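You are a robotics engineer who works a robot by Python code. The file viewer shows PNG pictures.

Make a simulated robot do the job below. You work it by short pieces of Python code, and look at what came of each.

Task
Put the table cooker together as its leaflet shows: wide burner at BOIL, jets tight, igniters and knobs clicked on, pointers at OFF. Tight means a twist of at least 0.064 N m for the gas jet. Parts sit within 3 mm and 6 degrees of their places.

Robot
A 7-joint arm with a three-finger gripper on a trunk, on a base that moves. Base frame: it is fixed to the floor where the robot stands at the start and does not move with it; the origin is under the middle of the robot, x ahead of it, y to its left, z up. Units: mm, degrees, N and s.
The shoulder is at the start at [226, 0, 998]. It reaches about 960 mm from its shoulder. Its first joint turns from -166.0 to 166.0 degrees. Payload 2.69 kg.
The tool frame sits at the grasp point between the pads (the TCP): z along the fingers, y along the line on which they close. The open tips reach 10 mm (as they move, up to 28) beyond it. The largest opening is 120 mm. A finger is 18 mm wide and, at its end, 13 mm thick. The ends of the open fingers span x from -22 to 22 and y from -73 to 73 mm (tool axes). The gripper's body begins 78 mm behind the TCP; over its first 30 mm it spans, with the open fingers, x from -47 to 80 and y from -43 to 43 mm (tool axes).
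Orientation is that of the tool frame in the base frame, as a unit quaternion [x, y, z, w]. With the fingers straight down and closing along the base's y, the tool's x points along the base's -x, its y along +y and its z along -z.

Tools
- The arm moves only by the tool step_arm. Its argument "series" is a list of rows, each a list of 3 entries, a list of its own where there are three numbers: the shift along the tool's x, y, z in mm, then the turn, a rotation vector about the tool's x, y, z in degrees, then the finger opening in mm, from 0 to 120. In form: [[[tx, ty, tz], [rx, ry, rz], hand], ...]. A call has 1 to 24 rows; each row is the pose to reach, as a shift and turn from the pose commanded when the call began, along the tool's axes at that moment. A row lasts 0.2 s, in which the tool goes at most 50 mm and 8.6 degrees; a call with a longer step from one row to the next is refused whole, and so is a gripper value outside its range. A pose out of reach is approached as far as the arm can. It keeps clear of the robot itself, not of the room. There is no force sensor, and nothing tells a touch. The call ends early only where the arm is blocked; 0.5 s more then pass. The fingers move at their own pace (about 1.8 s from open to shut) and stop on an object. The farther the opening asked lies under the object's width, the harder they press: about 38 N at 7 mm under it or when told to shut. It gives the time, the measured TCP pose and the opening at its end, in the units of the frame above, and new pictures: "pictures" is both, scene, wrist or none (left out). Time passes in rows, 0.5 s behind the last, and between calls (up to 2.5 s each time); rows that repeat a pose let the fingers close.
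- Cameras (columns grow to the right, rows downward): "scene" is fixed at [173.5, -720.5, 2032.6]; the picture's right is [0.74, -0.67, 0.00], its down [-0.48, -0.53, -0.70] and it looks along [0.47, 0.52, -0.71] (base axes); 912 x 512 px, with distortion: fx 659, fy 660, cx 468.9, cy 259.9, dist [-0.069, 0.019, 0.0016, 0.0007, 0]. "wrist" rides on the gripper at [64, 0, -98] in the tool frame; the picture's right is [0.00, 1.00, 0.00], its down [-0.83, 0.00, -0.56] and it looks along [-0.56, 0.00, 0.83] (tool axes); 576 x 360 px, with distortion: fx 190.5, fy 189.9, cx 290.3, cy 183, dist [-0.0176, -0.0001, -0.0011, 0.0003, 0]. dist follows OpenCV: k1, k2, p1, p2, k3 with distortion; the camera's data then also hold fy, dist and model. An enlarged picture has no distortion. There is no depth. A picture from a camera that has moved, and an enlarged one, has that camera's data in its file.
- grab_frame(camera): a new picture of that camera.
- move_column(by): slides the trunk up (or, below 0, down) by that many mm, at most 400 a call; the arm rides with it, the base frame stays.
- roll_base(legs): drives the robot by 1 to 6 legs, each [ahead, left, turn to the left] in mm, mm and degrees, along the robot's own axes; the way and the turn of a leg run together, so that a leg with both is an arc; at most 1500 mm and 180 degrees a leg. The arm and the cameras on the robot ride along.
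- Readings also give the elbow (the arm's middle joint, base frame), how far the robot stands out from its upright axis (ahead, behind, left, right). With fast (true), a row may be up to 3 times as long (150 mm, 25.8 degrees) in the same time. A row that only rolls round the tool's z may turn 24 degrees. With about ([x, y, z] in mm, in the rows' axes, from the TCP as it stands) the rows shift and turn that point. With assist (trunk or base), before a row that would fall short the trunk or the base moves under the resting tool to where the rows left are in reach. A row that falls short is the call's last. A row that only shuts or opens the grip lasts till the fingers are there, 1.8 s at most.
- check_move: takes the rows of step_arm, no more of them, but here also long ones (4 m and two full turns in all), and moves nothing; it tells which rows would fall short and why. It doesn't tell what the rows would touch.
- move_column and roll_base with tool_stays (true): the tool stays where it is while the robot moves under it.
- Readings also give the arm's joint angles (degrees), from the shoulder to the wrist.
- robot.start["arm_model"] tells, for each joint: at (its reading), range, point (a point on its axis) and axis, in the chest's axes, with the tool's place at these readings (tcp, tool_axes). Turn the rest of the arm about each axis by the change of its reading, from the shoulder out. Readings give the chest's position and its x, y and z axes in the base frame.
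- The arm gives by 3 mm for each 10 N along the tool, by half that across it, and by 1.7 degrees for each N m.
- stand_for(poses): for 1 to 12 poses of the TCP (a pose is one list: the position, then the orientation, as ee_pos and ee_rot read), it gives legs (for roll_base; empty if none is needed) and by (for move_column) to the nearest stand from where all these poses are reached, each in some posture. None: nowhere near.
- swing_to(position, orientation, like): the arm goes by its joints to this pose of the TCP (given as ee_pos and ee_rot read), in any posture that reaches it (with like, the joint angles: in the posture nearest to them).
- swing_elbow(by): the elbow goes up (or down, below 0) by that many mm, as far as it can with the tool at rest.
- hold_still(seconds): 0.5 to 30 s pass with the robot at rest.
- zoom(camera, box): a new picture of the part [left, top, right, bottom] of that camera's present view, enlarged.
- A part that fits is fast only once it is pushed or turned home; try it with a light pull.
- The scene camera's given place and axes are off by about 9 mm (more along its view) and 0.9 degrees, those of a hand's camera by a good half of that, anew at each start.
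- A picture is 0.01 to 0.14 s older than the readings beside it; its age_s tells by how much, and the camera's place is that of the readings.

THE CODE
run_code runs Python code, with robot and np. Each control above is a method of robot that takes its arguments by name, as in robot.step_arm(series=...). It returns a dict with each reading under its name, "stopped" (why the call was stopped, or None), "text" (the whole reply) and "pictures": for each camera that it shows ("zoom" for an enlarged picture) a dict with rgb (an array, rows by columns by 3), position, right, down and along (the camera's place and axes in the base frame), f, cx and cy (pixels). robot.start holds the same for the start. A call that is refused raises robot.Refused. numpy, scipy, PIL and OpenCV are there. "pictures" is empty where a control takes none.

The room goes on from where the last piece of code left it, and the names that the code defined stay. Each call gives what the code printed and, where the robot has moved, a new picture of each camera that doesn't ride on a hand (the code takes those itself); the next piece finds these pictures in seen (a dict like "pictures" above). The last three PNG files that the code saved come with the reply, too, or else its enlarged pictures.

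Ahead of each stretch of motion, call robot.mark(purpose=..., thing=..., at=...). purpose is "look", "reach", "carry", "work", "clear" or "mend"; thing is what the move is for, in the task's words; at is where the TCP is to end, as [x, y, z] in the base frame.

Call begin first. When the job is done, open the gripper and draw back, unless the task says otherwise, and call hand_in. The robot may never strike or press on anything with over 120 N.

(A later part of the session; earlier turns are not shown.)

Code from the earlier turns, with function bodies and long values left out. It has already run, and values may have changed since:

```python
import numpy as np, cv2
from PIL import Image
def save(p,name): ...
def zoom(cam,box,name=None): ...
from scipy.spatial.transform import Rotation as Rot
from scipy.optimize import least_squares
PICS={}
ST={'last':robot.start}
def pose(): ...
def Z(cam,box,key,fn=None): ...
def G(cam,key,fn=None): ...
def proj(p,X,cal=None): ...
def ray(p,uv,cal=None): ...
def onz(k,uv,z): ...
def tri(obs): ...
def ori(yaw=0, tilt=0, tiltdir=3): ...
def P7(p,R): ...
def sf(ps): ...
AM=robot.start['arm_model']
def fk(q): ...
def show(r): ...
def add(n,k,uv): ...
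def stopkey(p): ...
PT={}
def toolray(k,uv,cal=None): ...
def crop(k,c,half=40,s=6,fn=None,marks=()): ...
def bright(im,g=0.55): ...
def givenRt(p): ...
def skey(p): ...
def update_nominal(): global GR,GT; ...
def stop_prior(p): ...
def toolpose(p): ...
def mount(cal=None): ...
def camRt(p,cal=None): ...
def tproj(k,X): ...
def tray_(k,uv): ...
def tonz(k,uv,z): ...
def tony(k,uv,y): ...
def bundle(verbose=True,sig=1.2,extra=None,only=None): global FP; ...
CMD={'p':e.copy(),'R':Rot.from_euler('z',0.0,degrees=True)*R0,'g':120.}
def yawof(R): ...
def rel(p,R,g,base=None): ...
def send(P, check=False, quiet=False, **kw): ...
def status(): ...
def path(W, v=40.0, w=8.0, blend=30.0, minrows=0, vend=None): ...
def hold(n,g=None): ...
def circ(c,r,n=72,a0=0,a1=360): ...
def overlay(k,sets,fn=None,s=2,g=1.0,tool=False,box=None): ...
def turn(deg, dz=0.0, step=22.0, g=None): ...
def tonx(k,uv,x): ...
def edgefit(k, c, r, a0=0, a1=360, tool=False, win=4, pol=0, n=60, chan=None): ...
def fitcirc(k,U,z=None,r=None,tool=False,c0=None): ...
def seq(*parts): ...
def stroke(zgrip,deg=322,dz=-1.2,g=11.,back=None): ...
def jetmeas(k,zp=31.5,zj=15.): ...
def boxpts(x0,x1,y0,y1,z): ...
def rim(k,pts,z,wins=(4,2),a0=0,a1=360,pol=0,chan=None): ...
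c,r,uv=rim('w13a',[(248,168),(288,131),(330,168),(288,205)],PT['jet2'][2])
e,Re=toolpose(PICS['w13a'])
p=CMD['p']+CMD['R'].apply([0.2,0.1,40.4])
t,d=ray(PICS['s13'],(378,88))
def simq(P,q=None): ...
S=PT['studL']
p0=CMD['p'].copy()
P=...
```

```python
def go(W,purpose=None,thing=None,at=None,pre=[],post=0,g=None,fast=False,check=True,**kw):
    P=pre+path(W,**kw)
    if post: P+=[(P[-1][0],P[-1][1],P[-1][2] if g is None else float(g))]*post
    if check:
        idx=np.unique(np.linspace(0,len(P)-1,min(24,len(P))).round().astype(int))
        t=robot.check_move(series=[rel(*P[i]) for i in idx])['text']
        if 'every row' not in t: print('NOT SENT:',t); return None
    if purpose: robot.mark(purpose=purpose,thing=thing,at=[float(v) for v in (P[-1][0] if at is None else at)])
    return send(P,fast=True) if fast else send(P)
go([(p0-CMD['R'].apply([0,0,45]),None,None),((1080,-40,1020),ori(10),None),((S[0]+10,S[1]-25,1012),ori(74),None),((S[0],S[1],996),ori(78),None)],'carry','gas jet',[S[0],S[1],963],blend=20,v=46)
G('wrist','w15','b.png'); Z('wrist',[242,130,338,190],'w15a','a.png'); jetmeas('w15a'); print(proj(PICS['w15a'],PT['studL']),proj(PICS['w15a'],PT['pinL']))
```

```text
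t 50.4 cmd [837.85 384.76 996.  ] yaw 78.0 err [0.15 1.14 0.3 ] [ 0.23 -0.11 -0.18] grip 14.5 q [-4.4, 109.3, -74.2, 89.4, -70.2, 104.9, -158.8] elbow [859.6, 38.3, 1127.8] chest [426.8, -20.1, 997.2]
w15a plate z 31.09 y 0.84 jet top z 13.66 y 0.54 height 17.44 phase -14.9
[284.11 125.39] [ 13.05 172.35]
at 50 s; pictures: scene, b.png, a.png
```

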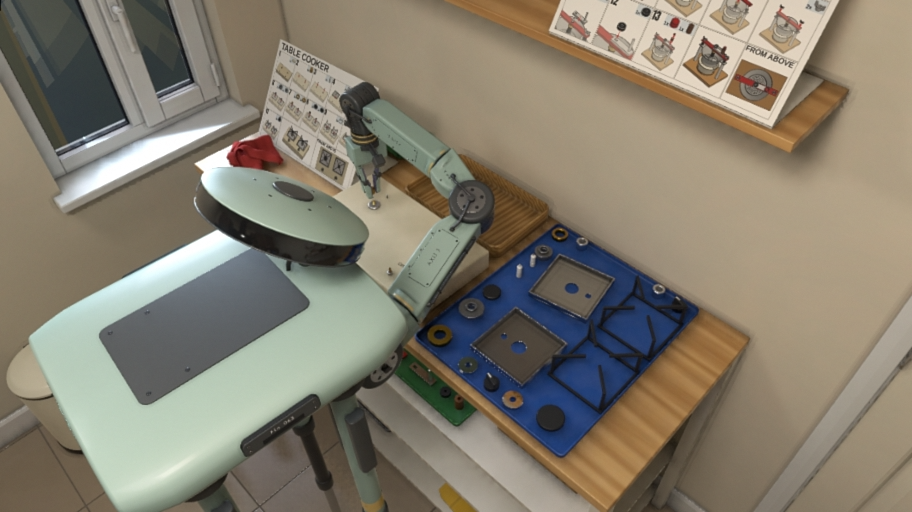

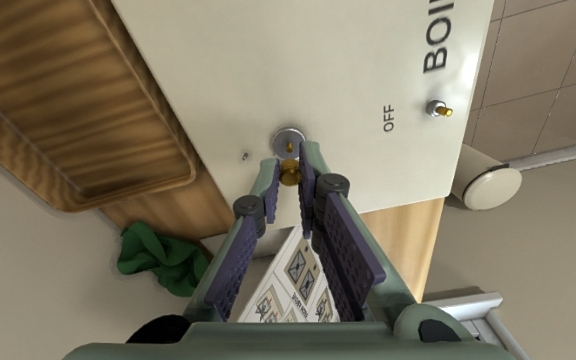

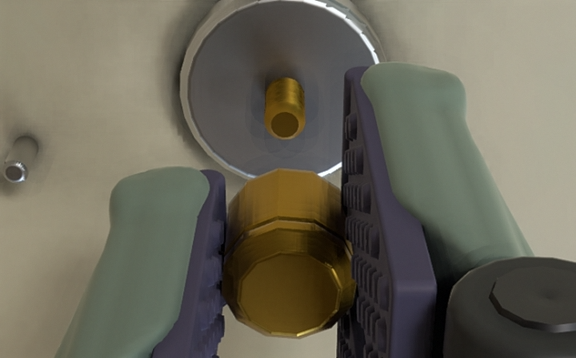

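```python
Z('wrist',[392,80,488,140],'w15b','b.png'); Z('scene',[305,135,360,190],'s14','c.png')
Image.fromarray(np.hstack([crop(bright(PICS['w15a']['rgb']),(285,110),40,6),crop(bright(PICS['w15a']['rgb']),(30,160),40,6),crop(bright(PICS['w15a']['rgb']),(288,255),100,3)[60:540]])).save('a.png')
```

```text
at 50 s; pictures: b.png, c.png, a.png
```

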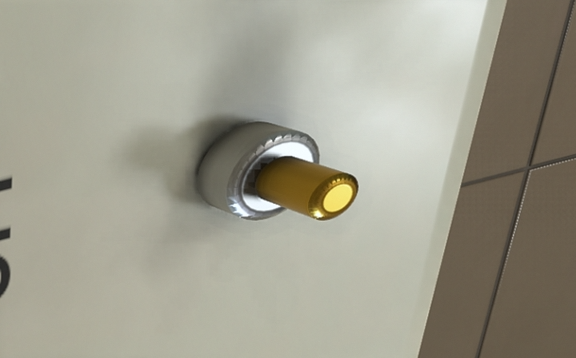

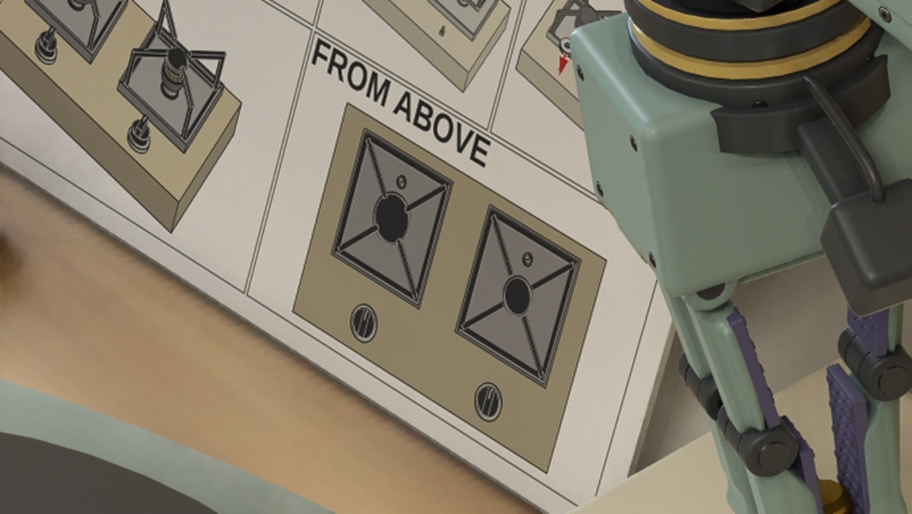

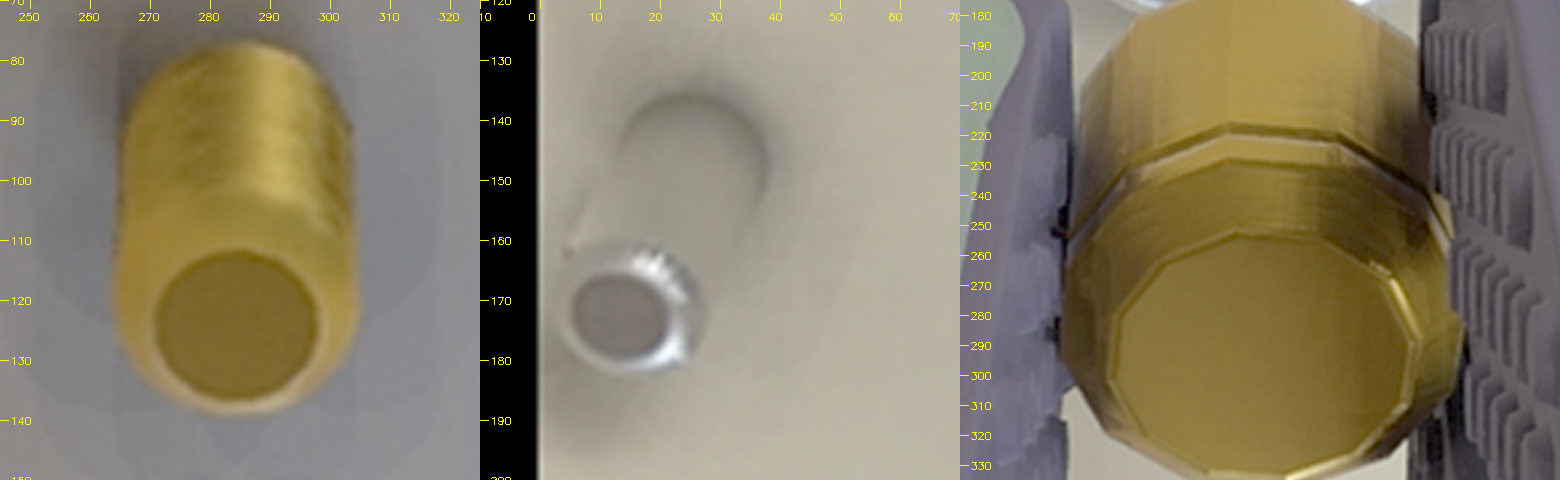

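```python
for a in [('studL','w15a',(284.5,124.3)),('pinL','w15a',(13.5,172.8)),('shaftL','w15b',(338,197)),('shaftL','w4c',(343,217))]: add(*a)
def flat(cal,X): return np.array([(X['studL'][2]-X['studR'][2])/0.3,(X['pinL'][2]-X['pinR'][2])/0.3,(X['shaftL'][2]-X['shaftR'][2])/0.3,(X['jet1'][2]-X['jet2'][2])/0.5,(X['ignA'][2]-X['ignB'][2])/0.3,(X['tube1'][2]-X['tube2'][2])/0.3,(X['t1c2'][2]-X['t2c1'][2])/0.4,(X['t1c1'][2]-X['t2c2'][2])/0.5])
bundle(only=['jet1','jet2','studR','studL','pinR','pinL','shaftL','shaftR','ignA','ignB'],extra=flat)
e,Re=toolpose(PICS['w15a']); st=Re.inv().apply(PT['studL']-e); print('tool-cmd',e-CMD['p'],'stud in tool',st)
print('jet top',tonz('w15a',(288,294),14.2),'bottom',tonz('w15a',(282,169),29.7))
```

```text
scene [-3.91  3.71 -1.68 -0.28 -0.21  0.09] [2.61 2.7  1.95 0.1  0.1  0.07]
wrist [ 4.81 -0.09  3.12  0.32  0.26  0.13] [0.44 0.29 1.55 0.08 0.09 0.07] finger [ 9.26 60.09 -0.11] [1.43 0.38 0.17]
[[-0.07 -0.11  0.13  0.02  0.08 -0.06]
 [ 0.13  0.07 -0.14 -0.02 -0.02  0.01]
 [ 0.01 -0.27 -0.4  -0.02 -0.01 -0.  ]
 [ 0.17  0.38  0.48  0.04 -0.04  0.02]
 [-0.27  0.08 -0.03  0.01 -0.01  0.04]
 [ 0.06 -0.13  0.   -0.   -0.   -0.01]]
fres [[0.0, 0.3], [-0.3, -0.5], [-0.1, 0.3], [0.4, -0.7], [-0.1, 1.5], [-0.3, -0.6], [0.5, 0.5], [-0.3, -0.7], [1.5, 0.9], [-1.2, 0.1]]
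jet2 [1160.18 -136.86  877.46] [0.84 0.46 1.8 ] [1.3, 1.8, 1.3, 0.9]
jet1 [ 916.75 -111.73  878.11] [0.6  0.39 1.78] [1.7, 0.3, 1.0, 0.6]
ignB [979.65   2.09 903.15] [0.9  0.7  1.84] [0.3, 0.3]
studR [847.99 173.41 940.39] [0.45 0.51 1.84] [1.4, 0.4, 0.7, 0.4]
pinR [891.2  175.42 933.73] [0.57 0.54 1.83] [1.6, 0.3, 0.7, 0.3, 0.7]
shaftR [723.13 166.98 944.4 ] [0.46 0.4  1.67] [0.8, 0.8, 1.2, 0.4]
ignA [1029.88    5.28  903.17] [0.88 0.56 1.82] [0.8, 0.9, 0.3]
studL [837.72 384.2  940.44] [0.47 0.78 1.84] [0.7, 1.1, 0.3]
pinL [881.03 386.08 933.6 ] [0.56 0.8  1.83] [0.6, 0.1, 0.4]
shaftL [712.62 377.57 944.4 ] [0.59 0.68 1.69] [0.0, 0.0]
tool-cmd [0.45 1.3  0.32] stud in tool [ 2.14  0.19 55.88]
jet top [-0.4   0.51 14.2 ] bottom [ 7.85 -0.16 29.7 ]
at 50 s; pictures: none, as the robot has not moved
```

```python
p=CMD['p']+CMD['R'].apply([2.2,-0.15,0])
P=path([((p[0],p[1],980),None,None)],v=16)+[(np.array([p[0],p[1],z]),CMD['R'],11.) for z in (974,970,967,964,962)]
send(P); Z('wrist',[242,135,338,195],'w16a'); jetmeas('w16a',33.3,14)
Image.fromarray(crop(bright(PICS['w16a']['rgb'],.7),(288,175),140,2)).save('b.png')
```

```text
t 52.1 cmd [837.54 382.58 962.  ] yaw 78.0 err [ 0.66 -0.18  0.1 ] [ 0.32 -0.03 -0.34] grip 14.5 q [-2.9, 107.4, -76.7, 93.1, -71.6, 101.5, -157.8] elbow [864.0, 32.4, 1113.4] chest [427.1, -19.5, 998.9]
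w16a plate z 33.59 y 0.67 jet top z 14.39 y 0.53 height 19.20 phase -9.2
at 52 s; pictures: scene, b.png
```

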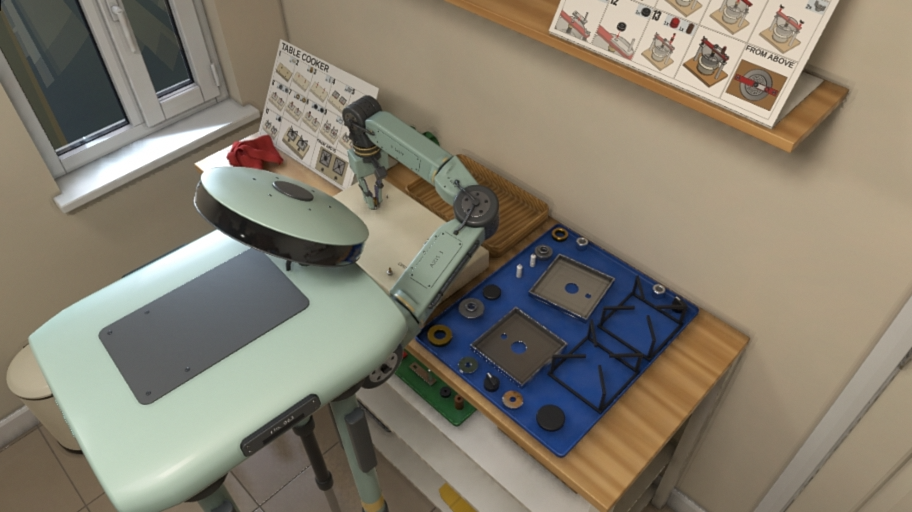

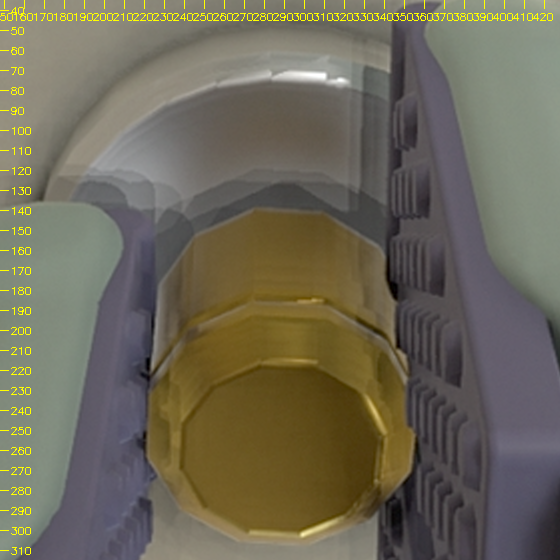

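```python
robot.mark(purpose='work',thing='gas jet',at=[float(CMD['p'][0]),float(CMD['p'][1]),961.])
send(turn(320,-1.8,23.5)); Z('wrist',[242,135,338,195],'w17a'); jetmeas('w17a',32.6,14.3)
stroke(962.2,deg=320,dz=-1.0); Z('wrist',[242,135,338,195],'w18a'); jetmeas('w18a',32,14.3)
stroke(962.0,deg=320,dz=-1.0); Z('wrist',[242,135,338,195],'w19a'); jetmeas('w19a',31.5,15)
Image.fromarray(np.hstack([crop(bright(PICS[k]['rgb'],.7),(288,175),140,2) for k in ('w17a','w18a','w19a')])).save('b.png')
```

```text
t 55.3 cmd [837.54 382.58 960.2 ] yaw 118.0 err [0.06 0.32 0.9 ] [ 0.18  0.29 -0.36] grip 14.5 q [-1.6, 114.6, -83.2, 92.9, -64.8, 94.7, 159.4] elbow [850.3, 23.7, 1150.7] chest [426.9, -20.1, 998.0]
w17a plate z 32.17 y 0.75 jet top z 13.46 y 0.60 height 18.71 phase -12.6
t 62.9 cmd [837.54 382.58 961.2 ] yaw 118.0 err [ 1.16  1.52 -0.4 ] [ 0.31  0.08 -0.1 ] grip 14.6 q [-1.3, 116.1, -84.6, 93.3, -63.6, 93.1, 158.7] elbow [846.3, 21.3, 1161.9] chest [426.0, -20.3, 997.3]
w18a plate z 30.89 y 0.68 jet top z 13.32 y 0.64 height 17.57 phase 9.9
t 71.0 cmd [837.54 382.58 961.  ] yaw 118.0 err [1.66 0.32 0.4 ] [ 0.26 -0.02 -0.1 ] grip 14.3 q [-1.5, 114.6, -83.0, 93.2, -65.1, 94.7, 159.3] elbow [852.0, 20.7, 1150.6] chest [426.5, -19.3, 996.5]
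w19a plate z 31.07 y 0.74 jet top z 14.33 y 0.57 height 16.74 phase -4.0
at 71 s; pictures: scene, b.png
```

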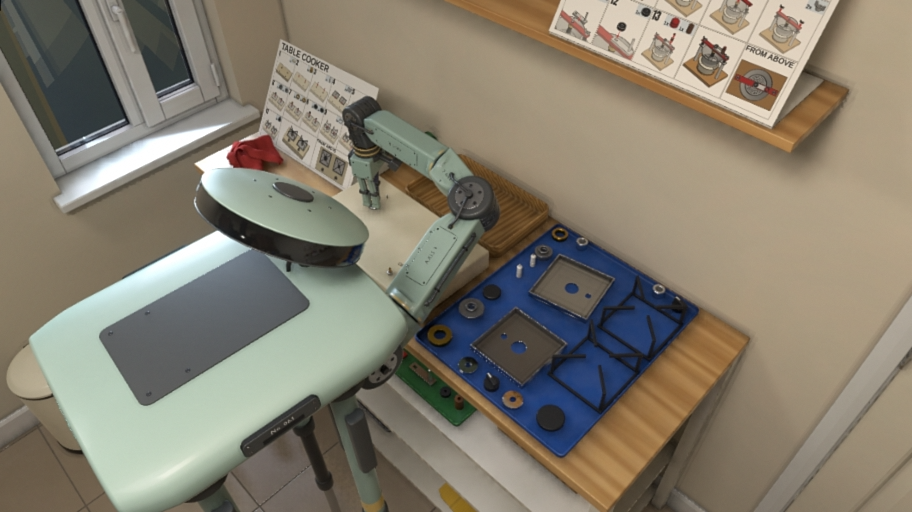

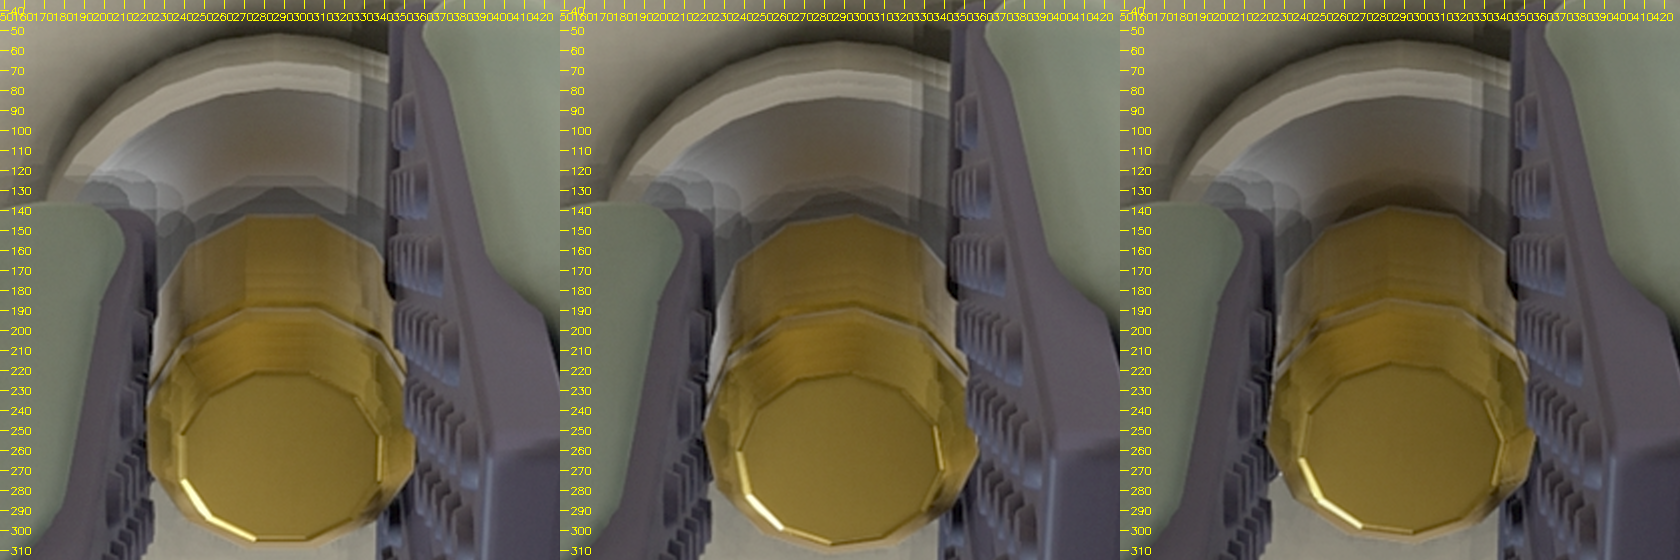

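```python
stroke(962.0,deg=312,back=322,dz=-0.8); Z('wrist',[242,135,338,195],'w20a'); jetmeas('w20a',31.2,15)
send(turn(12,0,6)); Z('wrist',[242,135,338,195],'w21a'); jetmeas('w21a',31.2,15)
Image.fromarray(np.hstack([crop(bright(PICS[k]['rgb'],.7),(288,175),140,2) for k in ('w20a','w21a')])).save('b.png')
```

```text
t 78.9 cmd [837.54 382.58 961.2 ] yaw 128.0 err [0.36 0.42 0.2 ] [ 0.05 -0.15 -0.1 ] grip 14.3 q [-1.6, 114.8, -83.5, 93.3, -65.0, 94.4, 149.3] elbow [850.4, 21.2, 1153.4] chest [427.8, -20.2, 999.4]
w20a plate z 30.85 y 0.83 jet top z 14.71 y 0.61 height 16.13 phase 11.3
t 79.6 cmd [837.54 382.58 961.2 ] yaw 116.0 err [0.26 0.22 0.1 ] [ 0.19 -0.12 -0.17] grip 14.9 q [-1.4, 116.3, -84.9, 93.2, -63.4, 93.0, 160.7] elbow [848.0, 21.7, 1162.5] chest [427.7, -20.2, 999.4]
w21a plate z 30.91 y 0.56 jet top z 14.55 y 0.36 height 16.36 phase -4.2
at 80 s; pictures: scene, b.png
```

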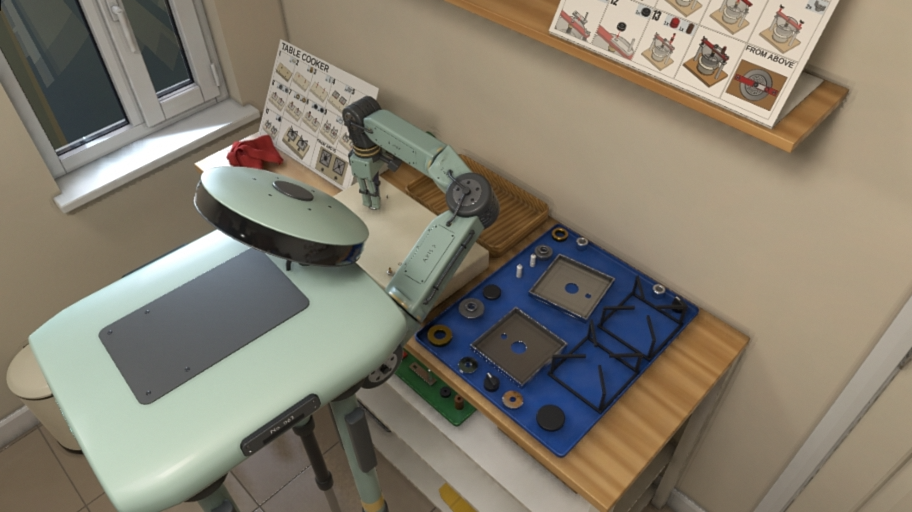

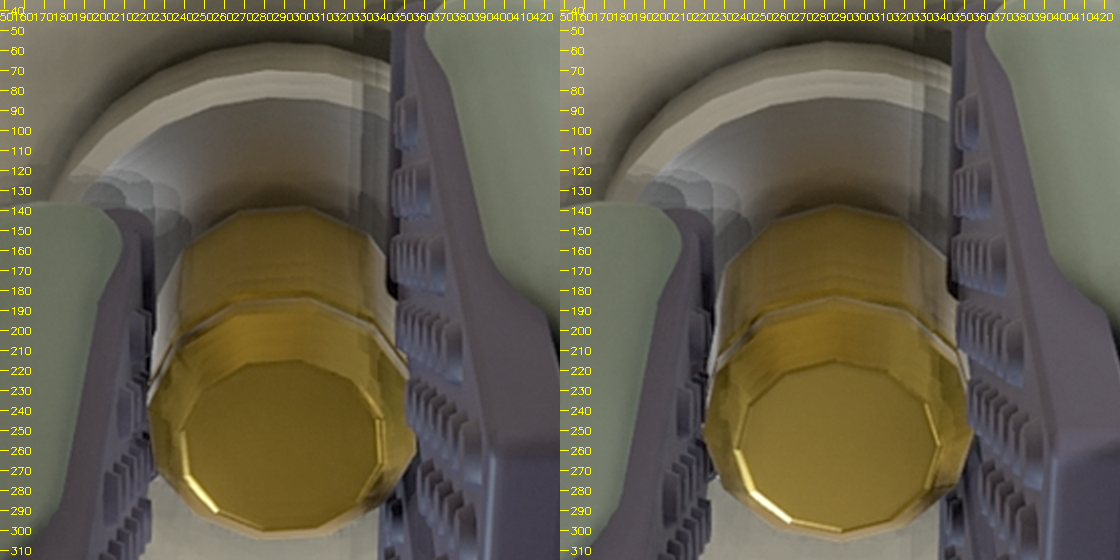

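```python
def zr(k,pts,xy,z0,wins=(4,2),a0=0,a1=360,refine=True):
    U=np.array(pts,float)
    def fit(U):
        t,d=ray(PICS[k],U)
        f=lambda x:np.linalg.norm((t+d*((x[0]-t[2])/d[:,2:3]))[:,:2]-xy[:2],axis=1)-x[1]
        s=least_squares(f,[z0,15],loss='soft_l1',f_scale=.1); return s.x,np.median(abs(s.fun))
    x,e=fit(U)
    if refine:
        for w in wins: x,e=fit(edgefit(k,[xy[0],xy[1],x[0]],x[1],a0,a1,win=w,n=90))
    return np.array([x[0],x[1],e])
print('baseS flange',zr('w13d',[(237,240),(292,295),(554,45),(420,0),(330,70)],PT['baseS'],880),zr('s1',[(269,229),(335,183),(400,229),(335,276)],PT['baseS'],880))
print('baseS boss out',zr('w13d',[(327,205),(365,243),(525,90),(470,52)],PT['baseS'],885))
print('baseW flange',zr('s2',[(344,225),(431,158),(519,225),(431,291)],PT['baseW'],880),zr('w0a',[(380,255),(431,215),(482,255),(431,293)],PT['baseW'],880))
print('baseW boss',zr('s2',[(393,212),(431,183),(470,212),(431,241)],PT['baseW'],885),zr('s2',[(405,210),(431,190),(458,210),(431,230)],PT['baseW'],885))
print('crownW',zr('s2',[(131,405),(215,340),(299,405),(215,473)],PT['crownW'],875),zr('s2',[(172,405),(215,371),(258,405),(215,440)],PT['crownW'],875))
print('crownS in',zr('w13b',[(339,195),(452,101),(484,128),(372,213)],PT['crownS'],875))
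print('tube in',zr('w13b',[(86,228),(143,181),(173,203),(117,250)],PT['tube1'],884))
print('capS',zr('s2',[(507,111),(569,64),(632,111),(569,158)],PT['capS'],875))
for n in PT: print(n,PT[n])
I=PT['ignB']; IA=PT['ignA']
a=overlay('w2c',[circ([I[0],I[1],z],5.5,24) for z in (862,872,895)]+[circ([IA[0],IA[1],z],5.5,24) for z in (862,872,895)],s=4,box=(170,0,320,220))
b=overlay('s1',[circ([I[0],I[1],z],5.5,24) for z in (862,872,895)]+[circ([IA[0],IA[1],z],5.5,24) for z in (862,872,895)],s=4,box=(120,220,300,440))
Image.fromarray(np.hstack([a,b])).save('a.png')
```

```text
baseS flange [879.2   21.98   0.08] [879.59  22.02   0.09]
baseS boss out [885.17  12.98   0.11]
baseW flange [879.15  29.02   0.1 ] [880.12  29.01   0.19]
baseW boss [885.08  12.94   0.11] [885.17   9.01   0.06]
crownW [874.36  26.81   0.25] [874.7   13.75   0.24]
crownS in [875.15  13.77   0.06]
tube in [884.27   8.8    0.06]
capS [876.93  21.65   0.17]
jet2 [1160.18 -136.86  877.46]
jet1 [ 916.75 -111.73  878.11]
crownS [1152.5    27.88  875.19]
tube1 [1164.41  -35.07  884.47]
baseS [1071.94    9.67  885.74]
ignB [979.65   2.09 903.15]
crownW [717.93 -11.37 874.85]
baseW [818.05  -4.57 885.79]
capS [887.98   2.23 876.37]
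t1small [ 823.26 -106.33  866.68]
t1c1 [747.   -79.04 877.59]
t1c2 [895.88 -69.95 878.46]
wash1 [ 712.03 -110.81  870.07]
studR [847.99 173.41 940.39]
pinR [891.2  175.42 933.73]
shaftR [723.13 166.98 944.4 ]
tube2 [1177.21 -260.49  884.51]
t2c1 [1095.56  -22.13  878.68]
t2c2 [1132.04 -167.29  877.85]
ignA [1029.88    5.28  903.17]
studL [837.72 384.2  940.44]
pinL [881.03 386.08 933.6 ]
shaftL [712.62 377.57 944.4 ]
at 80 s; pictures: a.png
```

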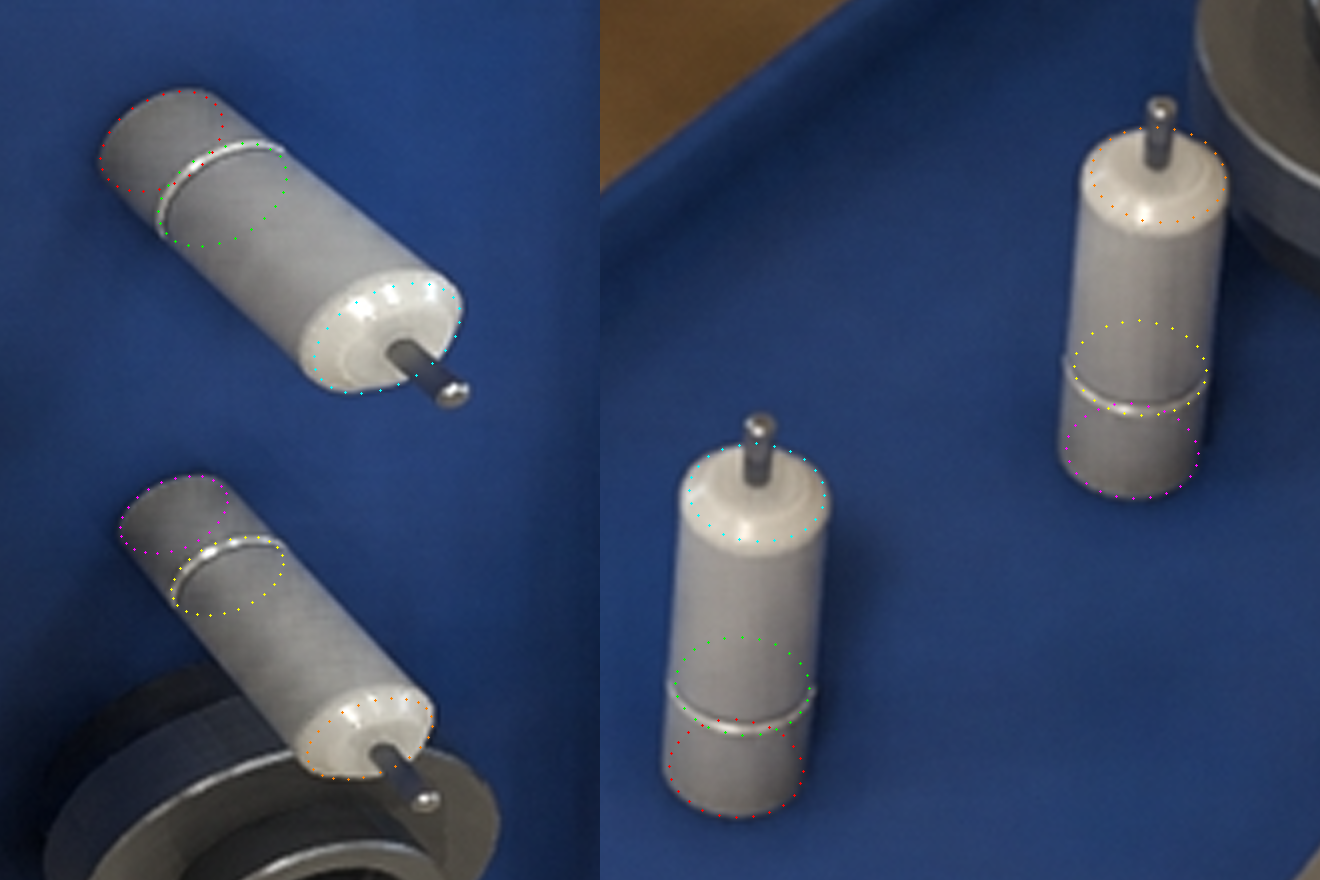

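```python
I=PT['ignB']; p0=CMD['p'].copy()
W=[((p0[0],p0[1],1008),None,24),((I[0]-25,I[1]+70,1008),ori(150),None),((I[0],I[1],985),ori(155),None),((I[0],I[1],940),None,None)]
print(simq(path(W,blend=18))[-1])
go(W,'reach','igniter',[I[0],I[1],903],pre=hold(1,24.),v=46,blend=18)
G('wrist','w22','b.png'); Z('wrist',[242,125,338,185],'w22a','a.png'); print(proj(PICS['w22a'],PT['ignB']))
```

```text
[  50.49   97.05  -68.73  106.88  -76.51  108.     84.78  779.04 -274.24 1056.32]
t 83.2 cmd [979.65   2.09 940.  ] yaw 155.0 err [ 0.35 -1.59  0.2 ] [ 0.04 -0.36 -0.29] grip 23.9 q [53.7, 106.7, -75.5, 106.7, -69.8, 98.4, 81.7] elbow [757.0, -277.5, 1107.7] chest [427.1, -19.9, 998.1]
[279.59 232.49]
at 83 s; pictures: scene, b.png, a.png
```

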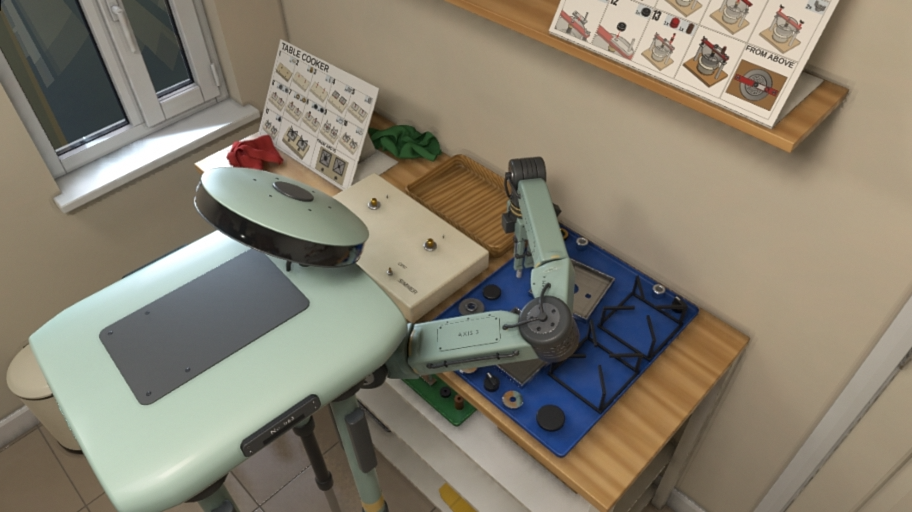

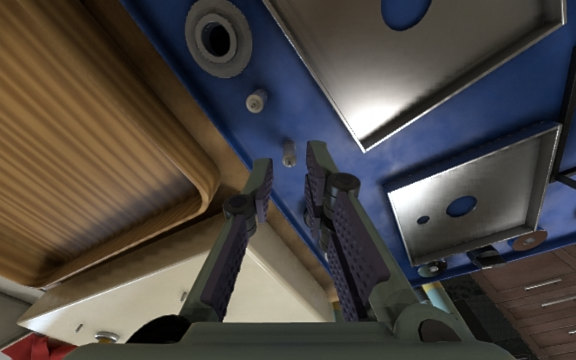

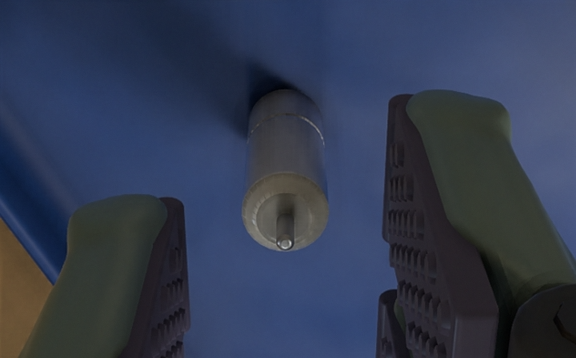

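```python
Z('wrist',[210,70,306,130],'w22b','a.png'); Z('wrist',[320,110,430,215],'w22c','b.png'); Z('wrist',[170,0,290,85],'w22d','c.png')
for n,k in [('ignA','w22b'),('baseS','w22d'),('t1c2','w22c')]: print(n,proj(PICS[k],PT[n]))
```

```text
ignA [249.76 206.56]
baseS [231.33 167.61]
t1c2 [327.4  278.52]
at 83 s; pictures: a.png, b.png, c.png
```

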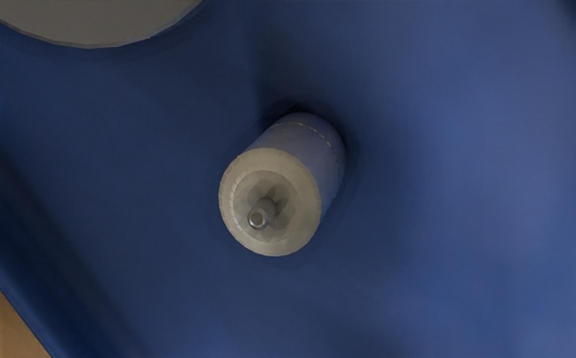

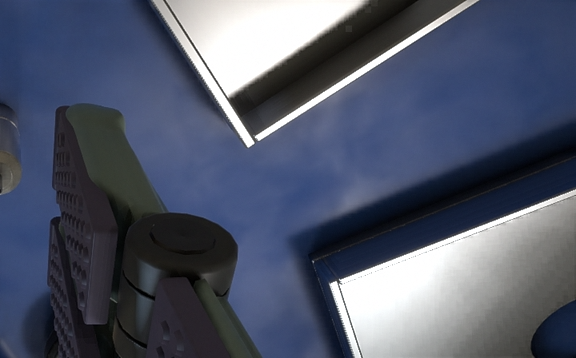

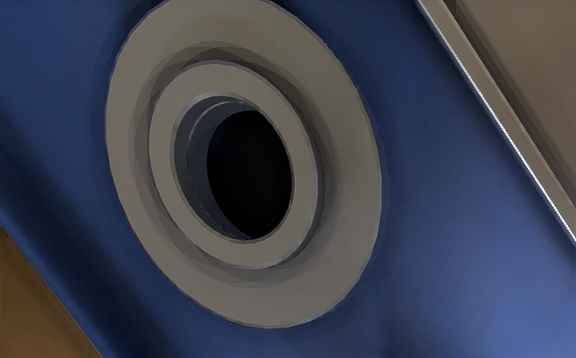

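```python
add('ignB','w22a',(285.5,244)); add('ignA','w22b',(256.5,217.5)); add('t1c2','w22c',(330,282))
c,r,uv=rim('w22d',[(174,150),(218,96),(293,190),(250,240)],PT['baseS'][2]); add('baseS','w22d',tuple(uv))
bundle(only=['jet1','jet2','studR','studL','pinR','pinL','shaftL','shaftR','ignA','ignB','baseS','t1c2'],extra=flat)
e,Re=toolpose(PICS['w22a']); st=Re.inv().apply(PT['ignB']-e); print('tool-cmd',e-CMD['p'],'ign in tool',st)
print('base front',tonz('w22a',(285,89),st[2]+40.8))
```

```text
w22d [1071.54    9.67  885.74] r 8.96 res 0.03 [232.97 170.52]
scene [-4.89  3.76 -0.99 -0.28 -0.18  0.08] [2.59 2.66 1.89 0.1  0.1  0.06]
wrist [ 4.91 -0.09  3.02  0.29  0.24  0.12] [0.34 0.29 1.48 0.08 0.08 0.07] finger [ 9.22 60.14 -0.11] [1.43 0.3  0.17]
[[ 0.1   0.   -0.1  -0.03 -0.03  0.01]
 [-0.06 -0.29 -0.23 -0.01 -0.01 -0.  ]
 [ 0.1   0.24  0.77  0.05 -0.04  0.02]
 [ 0.13  0.15 -0.43  0.01 -0.01  0.01]
 [-0.3   0.18 -0.01  0.01 -0.01  0.04]
 [ 0.05 -0.15  0.01 -0.   -0.   -0.01]]
fres [[0.3, 0.3], [-0.0, -0.6], [0.1, 0.4], [0.6, -0.7], [0.1, 1.5], [-0.1, -0.6], [0.6, 0.5], [-0.2, -0.7], [1.5, 0.9], [-1.1, 0.1]]
jet2 [1159.75 -136.86  877.89] [0.63 0.42 1.7 ] [1.4, 1.7, 1.4, 1.0]
jet1 [ 916.44 -111.73  878.52] [0.46 0.35 1.67] [1.7, 0.3, 1.0, 0.6]
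baseS [1071.7     9.53  886.07] [0.38 0.37 1.6 ] [0.6, 0.9, 1.8, 1.4, 0.6, 0.3]
ignB [978.78   1.76 904.07] [0.36 0.33 1.56] [0.6, 0.7, 0.5]
t1c2 [895.53 -70.   878.98] [0.35 0.31 1.58] [2.0, 0.7, 0.9, 0.7, 0.6]
studR [847.81 173.27 940.53] [0.38 0.48 1.75] [1.3, 0.5, 0.8, 0.4]
pinR [891.01 175.27 933.88] [0.49 0.5  1.74] [1.7, 0.3, 0.7, 0.4, 0.8]
shaftR [723.03 166.87 944.52] [0.42 0.37 1.58] [0.8, 0.7, 1.2, 0.3]
ignA [1029.04    4.9   904.05] [0.35 0.33 1.56] [1.2, 0.6, 0.5, 0.1]
studL [837.59 383.92 940.57] [0.43 0.71 1.75] [0.6, 1.1, 0.3]
pinL [880.88 385.78 933.75] [0.51 0.73 1.73] [0.7, 0.1, 0.4]
shaftL [712.59 377.31 944.53] [0.58 0.63 1.6 ] [0.0, 0.0]
tool-cmd [ 0.5  -0.83 -0.26] ign in tool [-1.58  0.21 35.66]
base front [ 4.14  0.16 76.46]
at 83 s; pictures: none, as the robot has not moved
```

```python
p=CMD['p']+CMD['R'].apply([-1.7,-0.5,0])
go([((p[0],p[1],928),None,None),((p[0],p[1],903.5),None,19)],v=14,blend=4,post=3,g=4,check=False)
Z('wrist',[242,140,338,205],'w23a','a.png')
```

```text
t 85.6 cmd [978.32   3.26 903.5 ] yaw 155.0 err [ 0.18  0.74 -1.1 ] [-0.05 -0.22 -0.29] grip 10.4 q [54.0, 104.5, -78.8, 109.5, -72.7, 95.4, 82.9] elbow [759.4, -280.3, 1095.6] chest [427.1, -19.9, 998.0]
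at 86 s; pictures: scene, a.png
```

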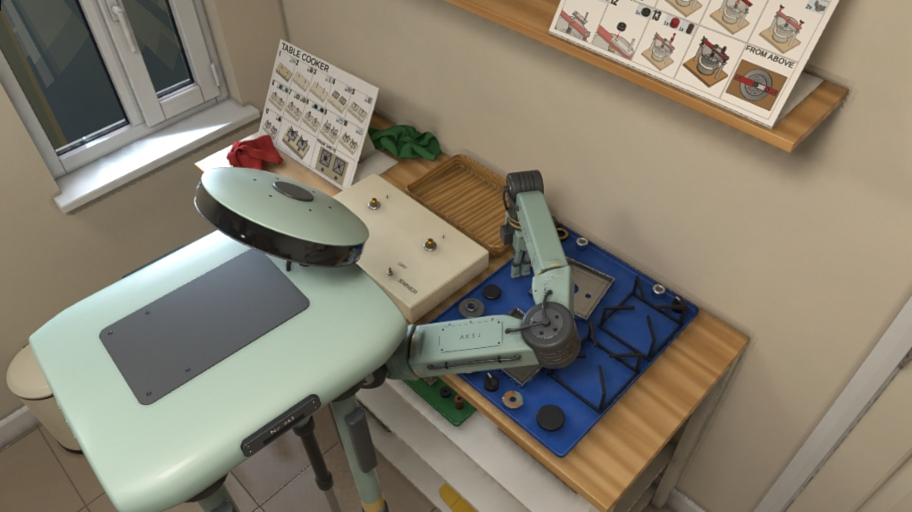

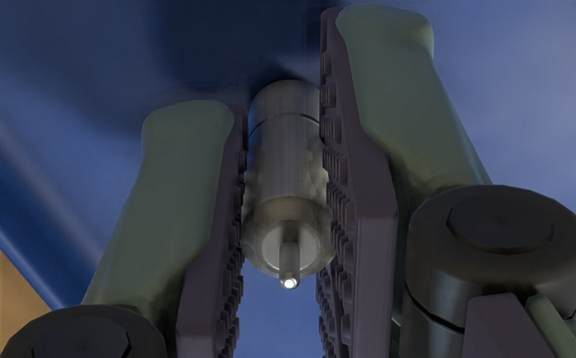

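```python
print(tonz('w23a',(289.5,283),-0.9),tonz('w23a',(285,80),40))
S=PT['pinL']; p0=CMD['p'].copy()
go([((p0[0],p0[1],990),None,None),((p0[0]-10,p0[1]+60,1015),None,None),((S[0]+5,S[1]-25,1015),None,None),((S[0],S[1],992),None,None)],'carry','igniter',[S[0],S[1],964],v=46,blend=18)
Z('wrist',[242,115,338,200],'w24a','a.png'); Z('wrist',[242,115,338,175],'w24b','b.png'); print(proj(PICS['w24b'],PT['pinL']))
```

```text
[ 0.3   0.58 -0.9 ] [ 6.04  0.13 40.  ]
t 88.7 cmd [880.88 385.78 992.  ] yaw 155.0 err [0.72 0.42 0.3 ] [-0.14 -0.09 -0.29] grip 10.4 q [-3.5, 114.3, -82.0, 83.0, -66.7, 100.2, 115.5] elbow [848.8, 33.2, 1150.5] chest [427.2, -20.0, 998.0]
[289.58 223.52]
at 89 s; pictures: scene, a.png, b.png
```

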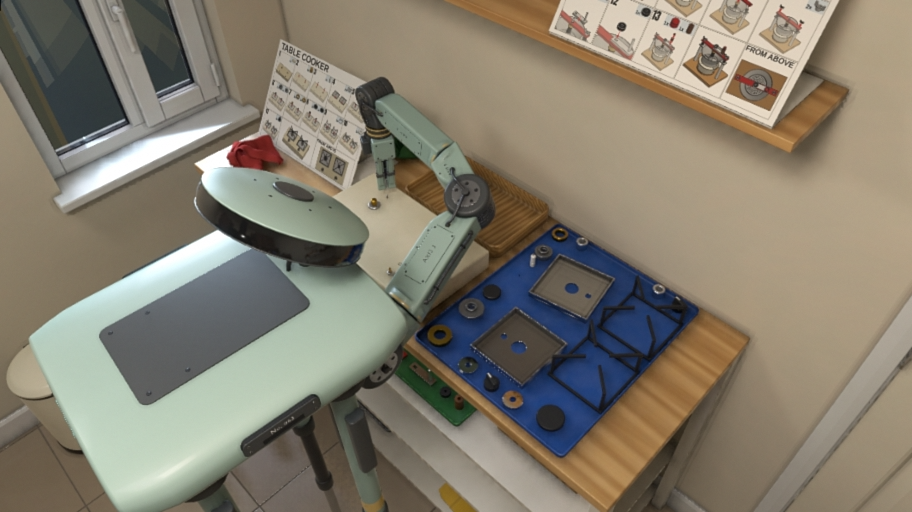

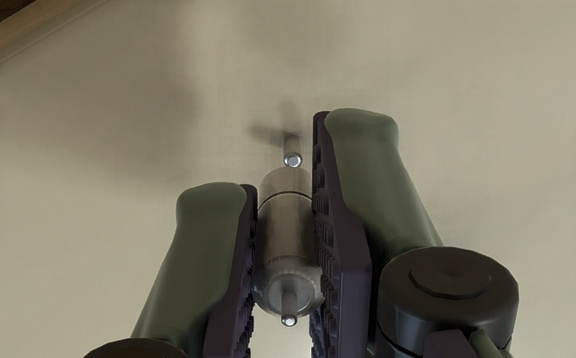

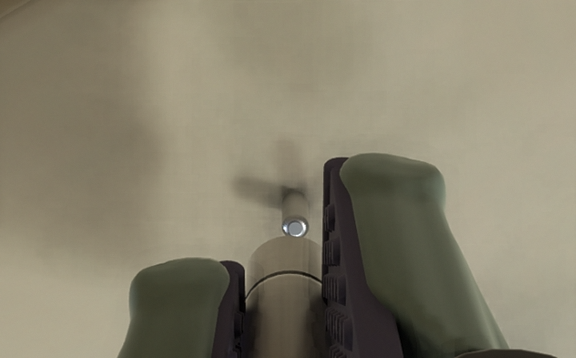

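```python
Image.fromarray(crop(bright(PICS['w24b']['rgb'],.8),(290,245),60,6)).save('a.png')
add('pinL','w24b',(295.3,228.7))
bundle(only=['studR','studL','pinR','pinL'],extra=flat)
e,Re=toolpose(PICS['w24b']); st=Re.inv().apply(PT['pinL']-e); print('tool-cmd',e-CMD['p'],'pin in tool',st)
print('ign tip',tonz('w24a',(289.3,321.5),-0.9),'foot',tonz('w24b',(286,236),40), 'ring',tonz('w24b',(286,272),30))
```

```text
scene [-4.98  4.12 -0.95 -0.26 -0.18  0.09] [2.54 2.65 1.86 0.1  0.09 0.06]
wrist [ 5.02 -0.14  2.89  0.29  0.26  0.13] [0.33 0.28 1.47 0.08 0.08 0.07] finger [ 9.24 60.23 -0.12] [1.43 0.29 0.17]
[[-0.01 -0.25 -0.22 -0.01 -0.01 -0.01]
 [ 0.11  0.23  0.78  0.05 -0.04  0.02]
 [-0.    0.22 -0.41  0.01 -0.    0.01]
 [-0.4   0.22  0.01  0.   -0.01  0.03]
 [-0.09 -0.25 -0.03 -0.01  0.   -0.01]
 [ 0.28  0.06 -0.1   0.   -0.01  0.  ]]
fres [[0.4, 0.4], [-0.0, -0.5], [0.1, 0.6], [0.6, -0.6], [0.1, 1.5], [-0.0, -0.7], [0.6, 0.6], [-0.3, -0.6], [1.5, 0.9], [-1.2, 0.2]]
studR [847.59 173.03 941.11] [0.33 0.42 1.67] [1.5, 0.5, 0.7, 0.5]
pinR [890.66 174.98 934.55] [0.38 0.41 1.62] [1.5, 0.1, 0.7, 0.3, 0.8]
studL [837.36 383.49 941.17] [0.37 0.54 1.66] [0.7, 1.1, 0.4]
pinL [880.48 385.27 934.45] [0.37 0.44 1.61] [1.0, 0.1, 0.6, 0.2]
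tool-cmd [0.99 0.74 0.11] pin in tool [-0.91  1.67 57.66]
ign tip [ 0.35  0.59 -0.9 ] foot [ 6.11  0.29 40.  ] ring [ 5.91  0.27 30.  ]
at 89 s; pictures: a.png
```

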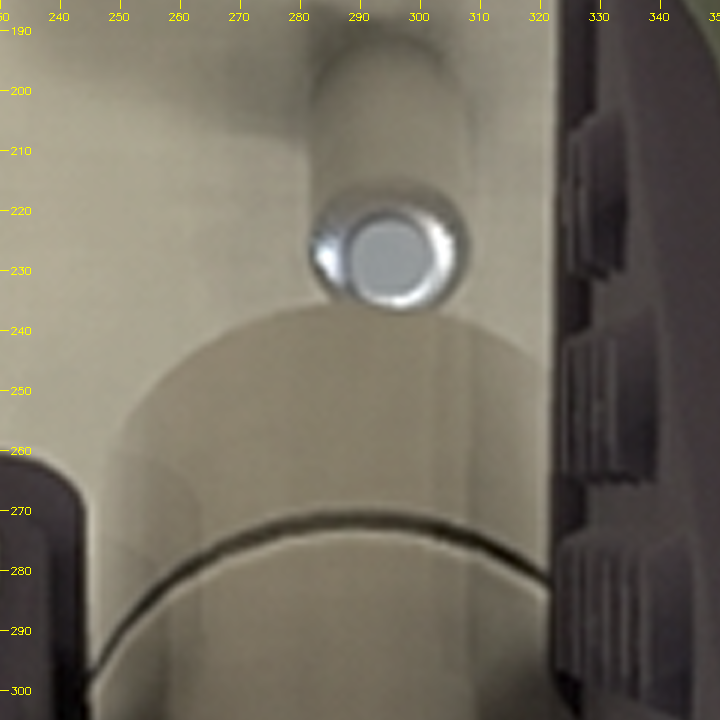

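```python
p=CMD['p']+CMD['R'].apply([-1.0,0.9,0])
P=[(np.array([p[0],p[1],z]),CMD['R'],4.) for z in (987,980,975,972,969.5)]
send(P); Z('wrist',[242,140,338,205],'w25a','a.png'); G('wrist','w25','b.png'); print(toolpose(PICS['w25a'])[0]-CMD['p'])
```

```text
t 90.0 cmd [879.6  385.39 969.5 ] yaw 155.0 err [0.3  0.61 1.5 ] [-0.05 -0.22 -0.29] grip 10.4 q [-2.8, 112.9, -83.1, 85.5, -67.6, 98.2, 116.5] elbow [856.2, 30.3, 1139.0] chest [427.2, -19.9, 997.9]
[0.94 0.79 1.04]
at 90 s; pictures: scene, a.png, b.png
```

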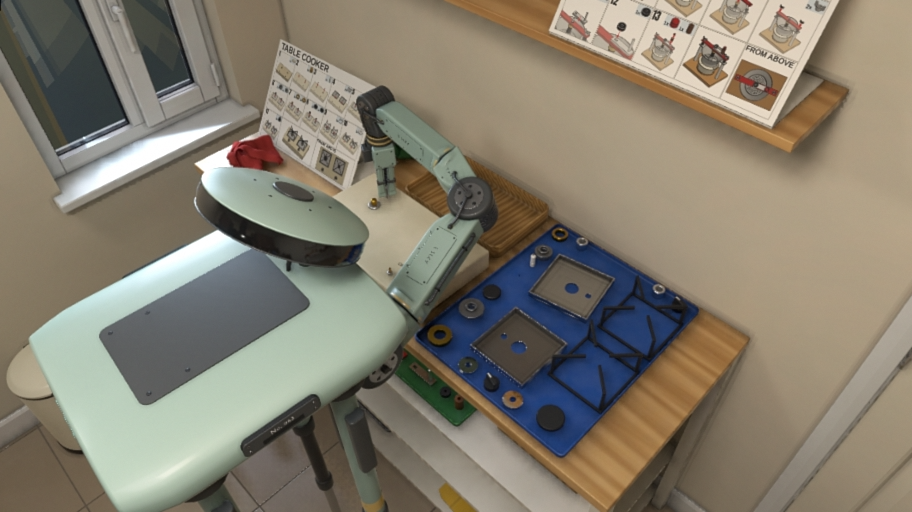

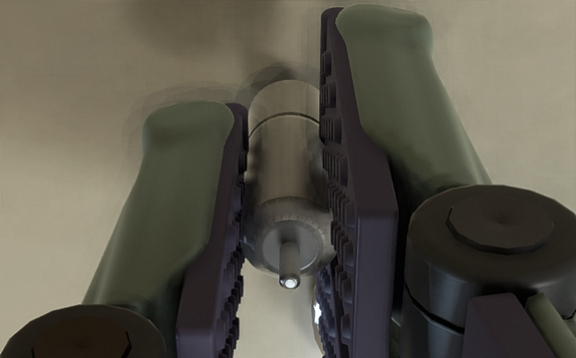

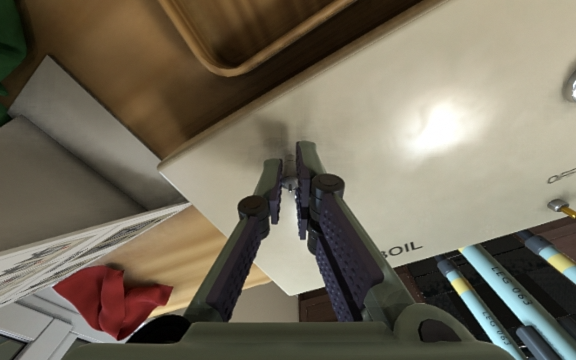

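```python
def shift(k0,k1,box):
    a=cv2.cvtColor(PICS[k0]['rgb'],cv2.COLOR_RGB2GRAY).astype(np.float32); b=cv2.cvtColor(PICS[k1]['rgb'],cv2.COLOR_RGB2GRAY).astype(np.float32)
    x0,y0,x1,y1=box; r=cv2.matchTemplate(b,a[y0:y1,x0:x1],cv2.TM_CCOEFF_NORMED); _,m,_,(x,y)=cv2.minMaxLoc(r)
    sub=lambda l,c,h:(l-h)/(2*(l-2*c+h))
    return np.array([x+sub(*r[y,x-1:x+2])-x0,y+sub(*r[y-1:y+2,x])-y0]),m
def dz_img(k0,k1,box,zplane):
    s,m=shift(k0,k1,box); uv=np.array([(box[0]+box[2])/2,(box[1]+box[3])/2]); X=onz(k0,uv,zplane)
    J=(proj(PICS[k0],X-[0,0,0.5])-proj(PICS[k0],X+[0,0,0.5])); dz=(s@J)/(J@J)
    return round(float(dz),2),(s-dz*J).round(1).tolist(),round(m,2)
BB=[360,220,456,280]; Z('wrist',BB,'t0','b.png')
robot.mark(purpose='work',thing='igniter',at=[float(p[0]),float(p[1]),964.])
send([(np.array([p[0],p[1],z]),CMD['R'],4.) for z in (966.5,964,961.5,959.5)])
Z('wrist',BB,'t1'); Z('wrist',[242,140,338,205],'w26a','a.png'); print(dz_img('t0','t1',(170,120,390,230),924.5),toolpose(PICS['t1'])[0]-CMD['p'])
```

```text
t 91.0 cmd [879.6  385.39 959.5 ] yaw 155.0 err [ 1.1  -0.09  5.3 ] [ 0.06 -0.25 -0.29] grip 10.4 q [-2.6, 112.4, -83.4, 86.0, -68.1, 97.5, 116.6] elbow [855.0, 30.5, 1139.0] chest [426.7, -20.3, 998.2]
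(-6.6, [2.2, -1.3], 0.97) [1.14 0.26 5.14]
at 91 s; pictures: scene, b.png, a.png
```

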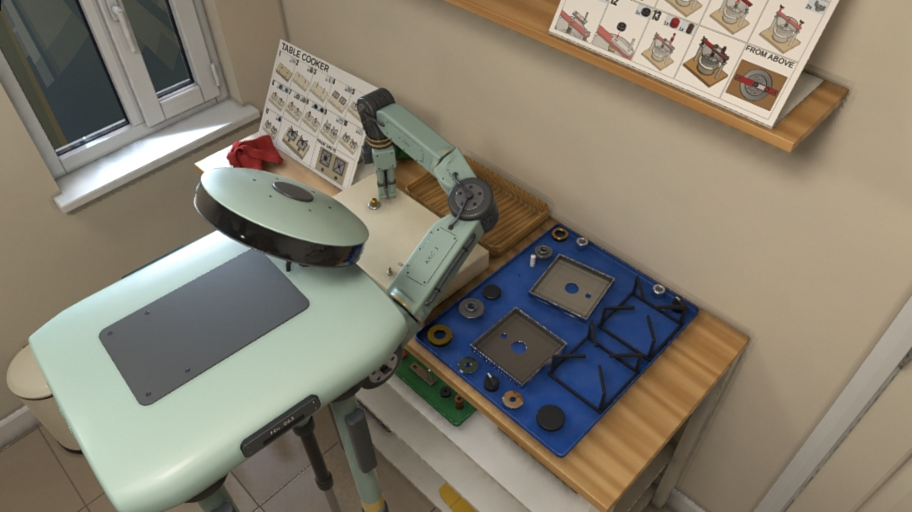

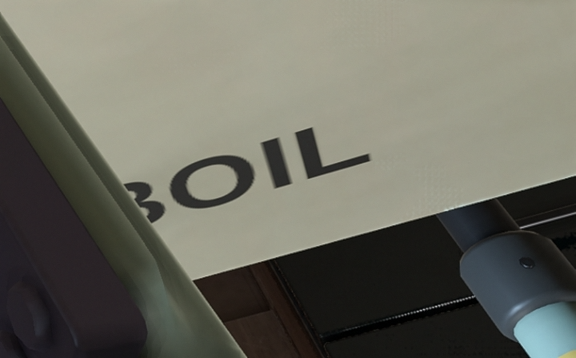

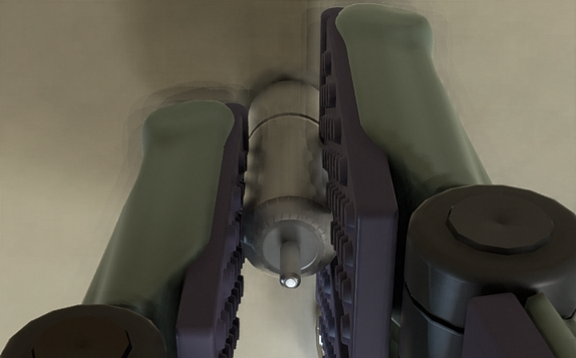

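```python
send([(np.array([p[0],p[1],z]),CMD['R'],4.) for z in (963,966)])
Z('wrist',BB,'t2'); Z('wrist',[242,140,338,205],'w27a','a.png'); print(dz_img('t1','t2',(170,130,390,240),924.5),toolpose(PICS['t2'])[0]-CMD['p'])
```

```text
t 91.6 cmd [879.6  385.39 966.  ] yaw 155.0 err [ 1.2   0.01 -1.2 ] [ 0.11 -0.02 -0.18] grip 10.4 q [-2.7, 112.6, -83.4, 85.9, -67.9, 97.6, 116.6] elbow [855.0, 30.5, 1139.0] chest [427.2, -19.9, 997.7]
(0.48, [-0.1, 0.1], 1.0) [ 1.48  0.96 -1.21]
at 92 s; pictures: scene, a.png
```

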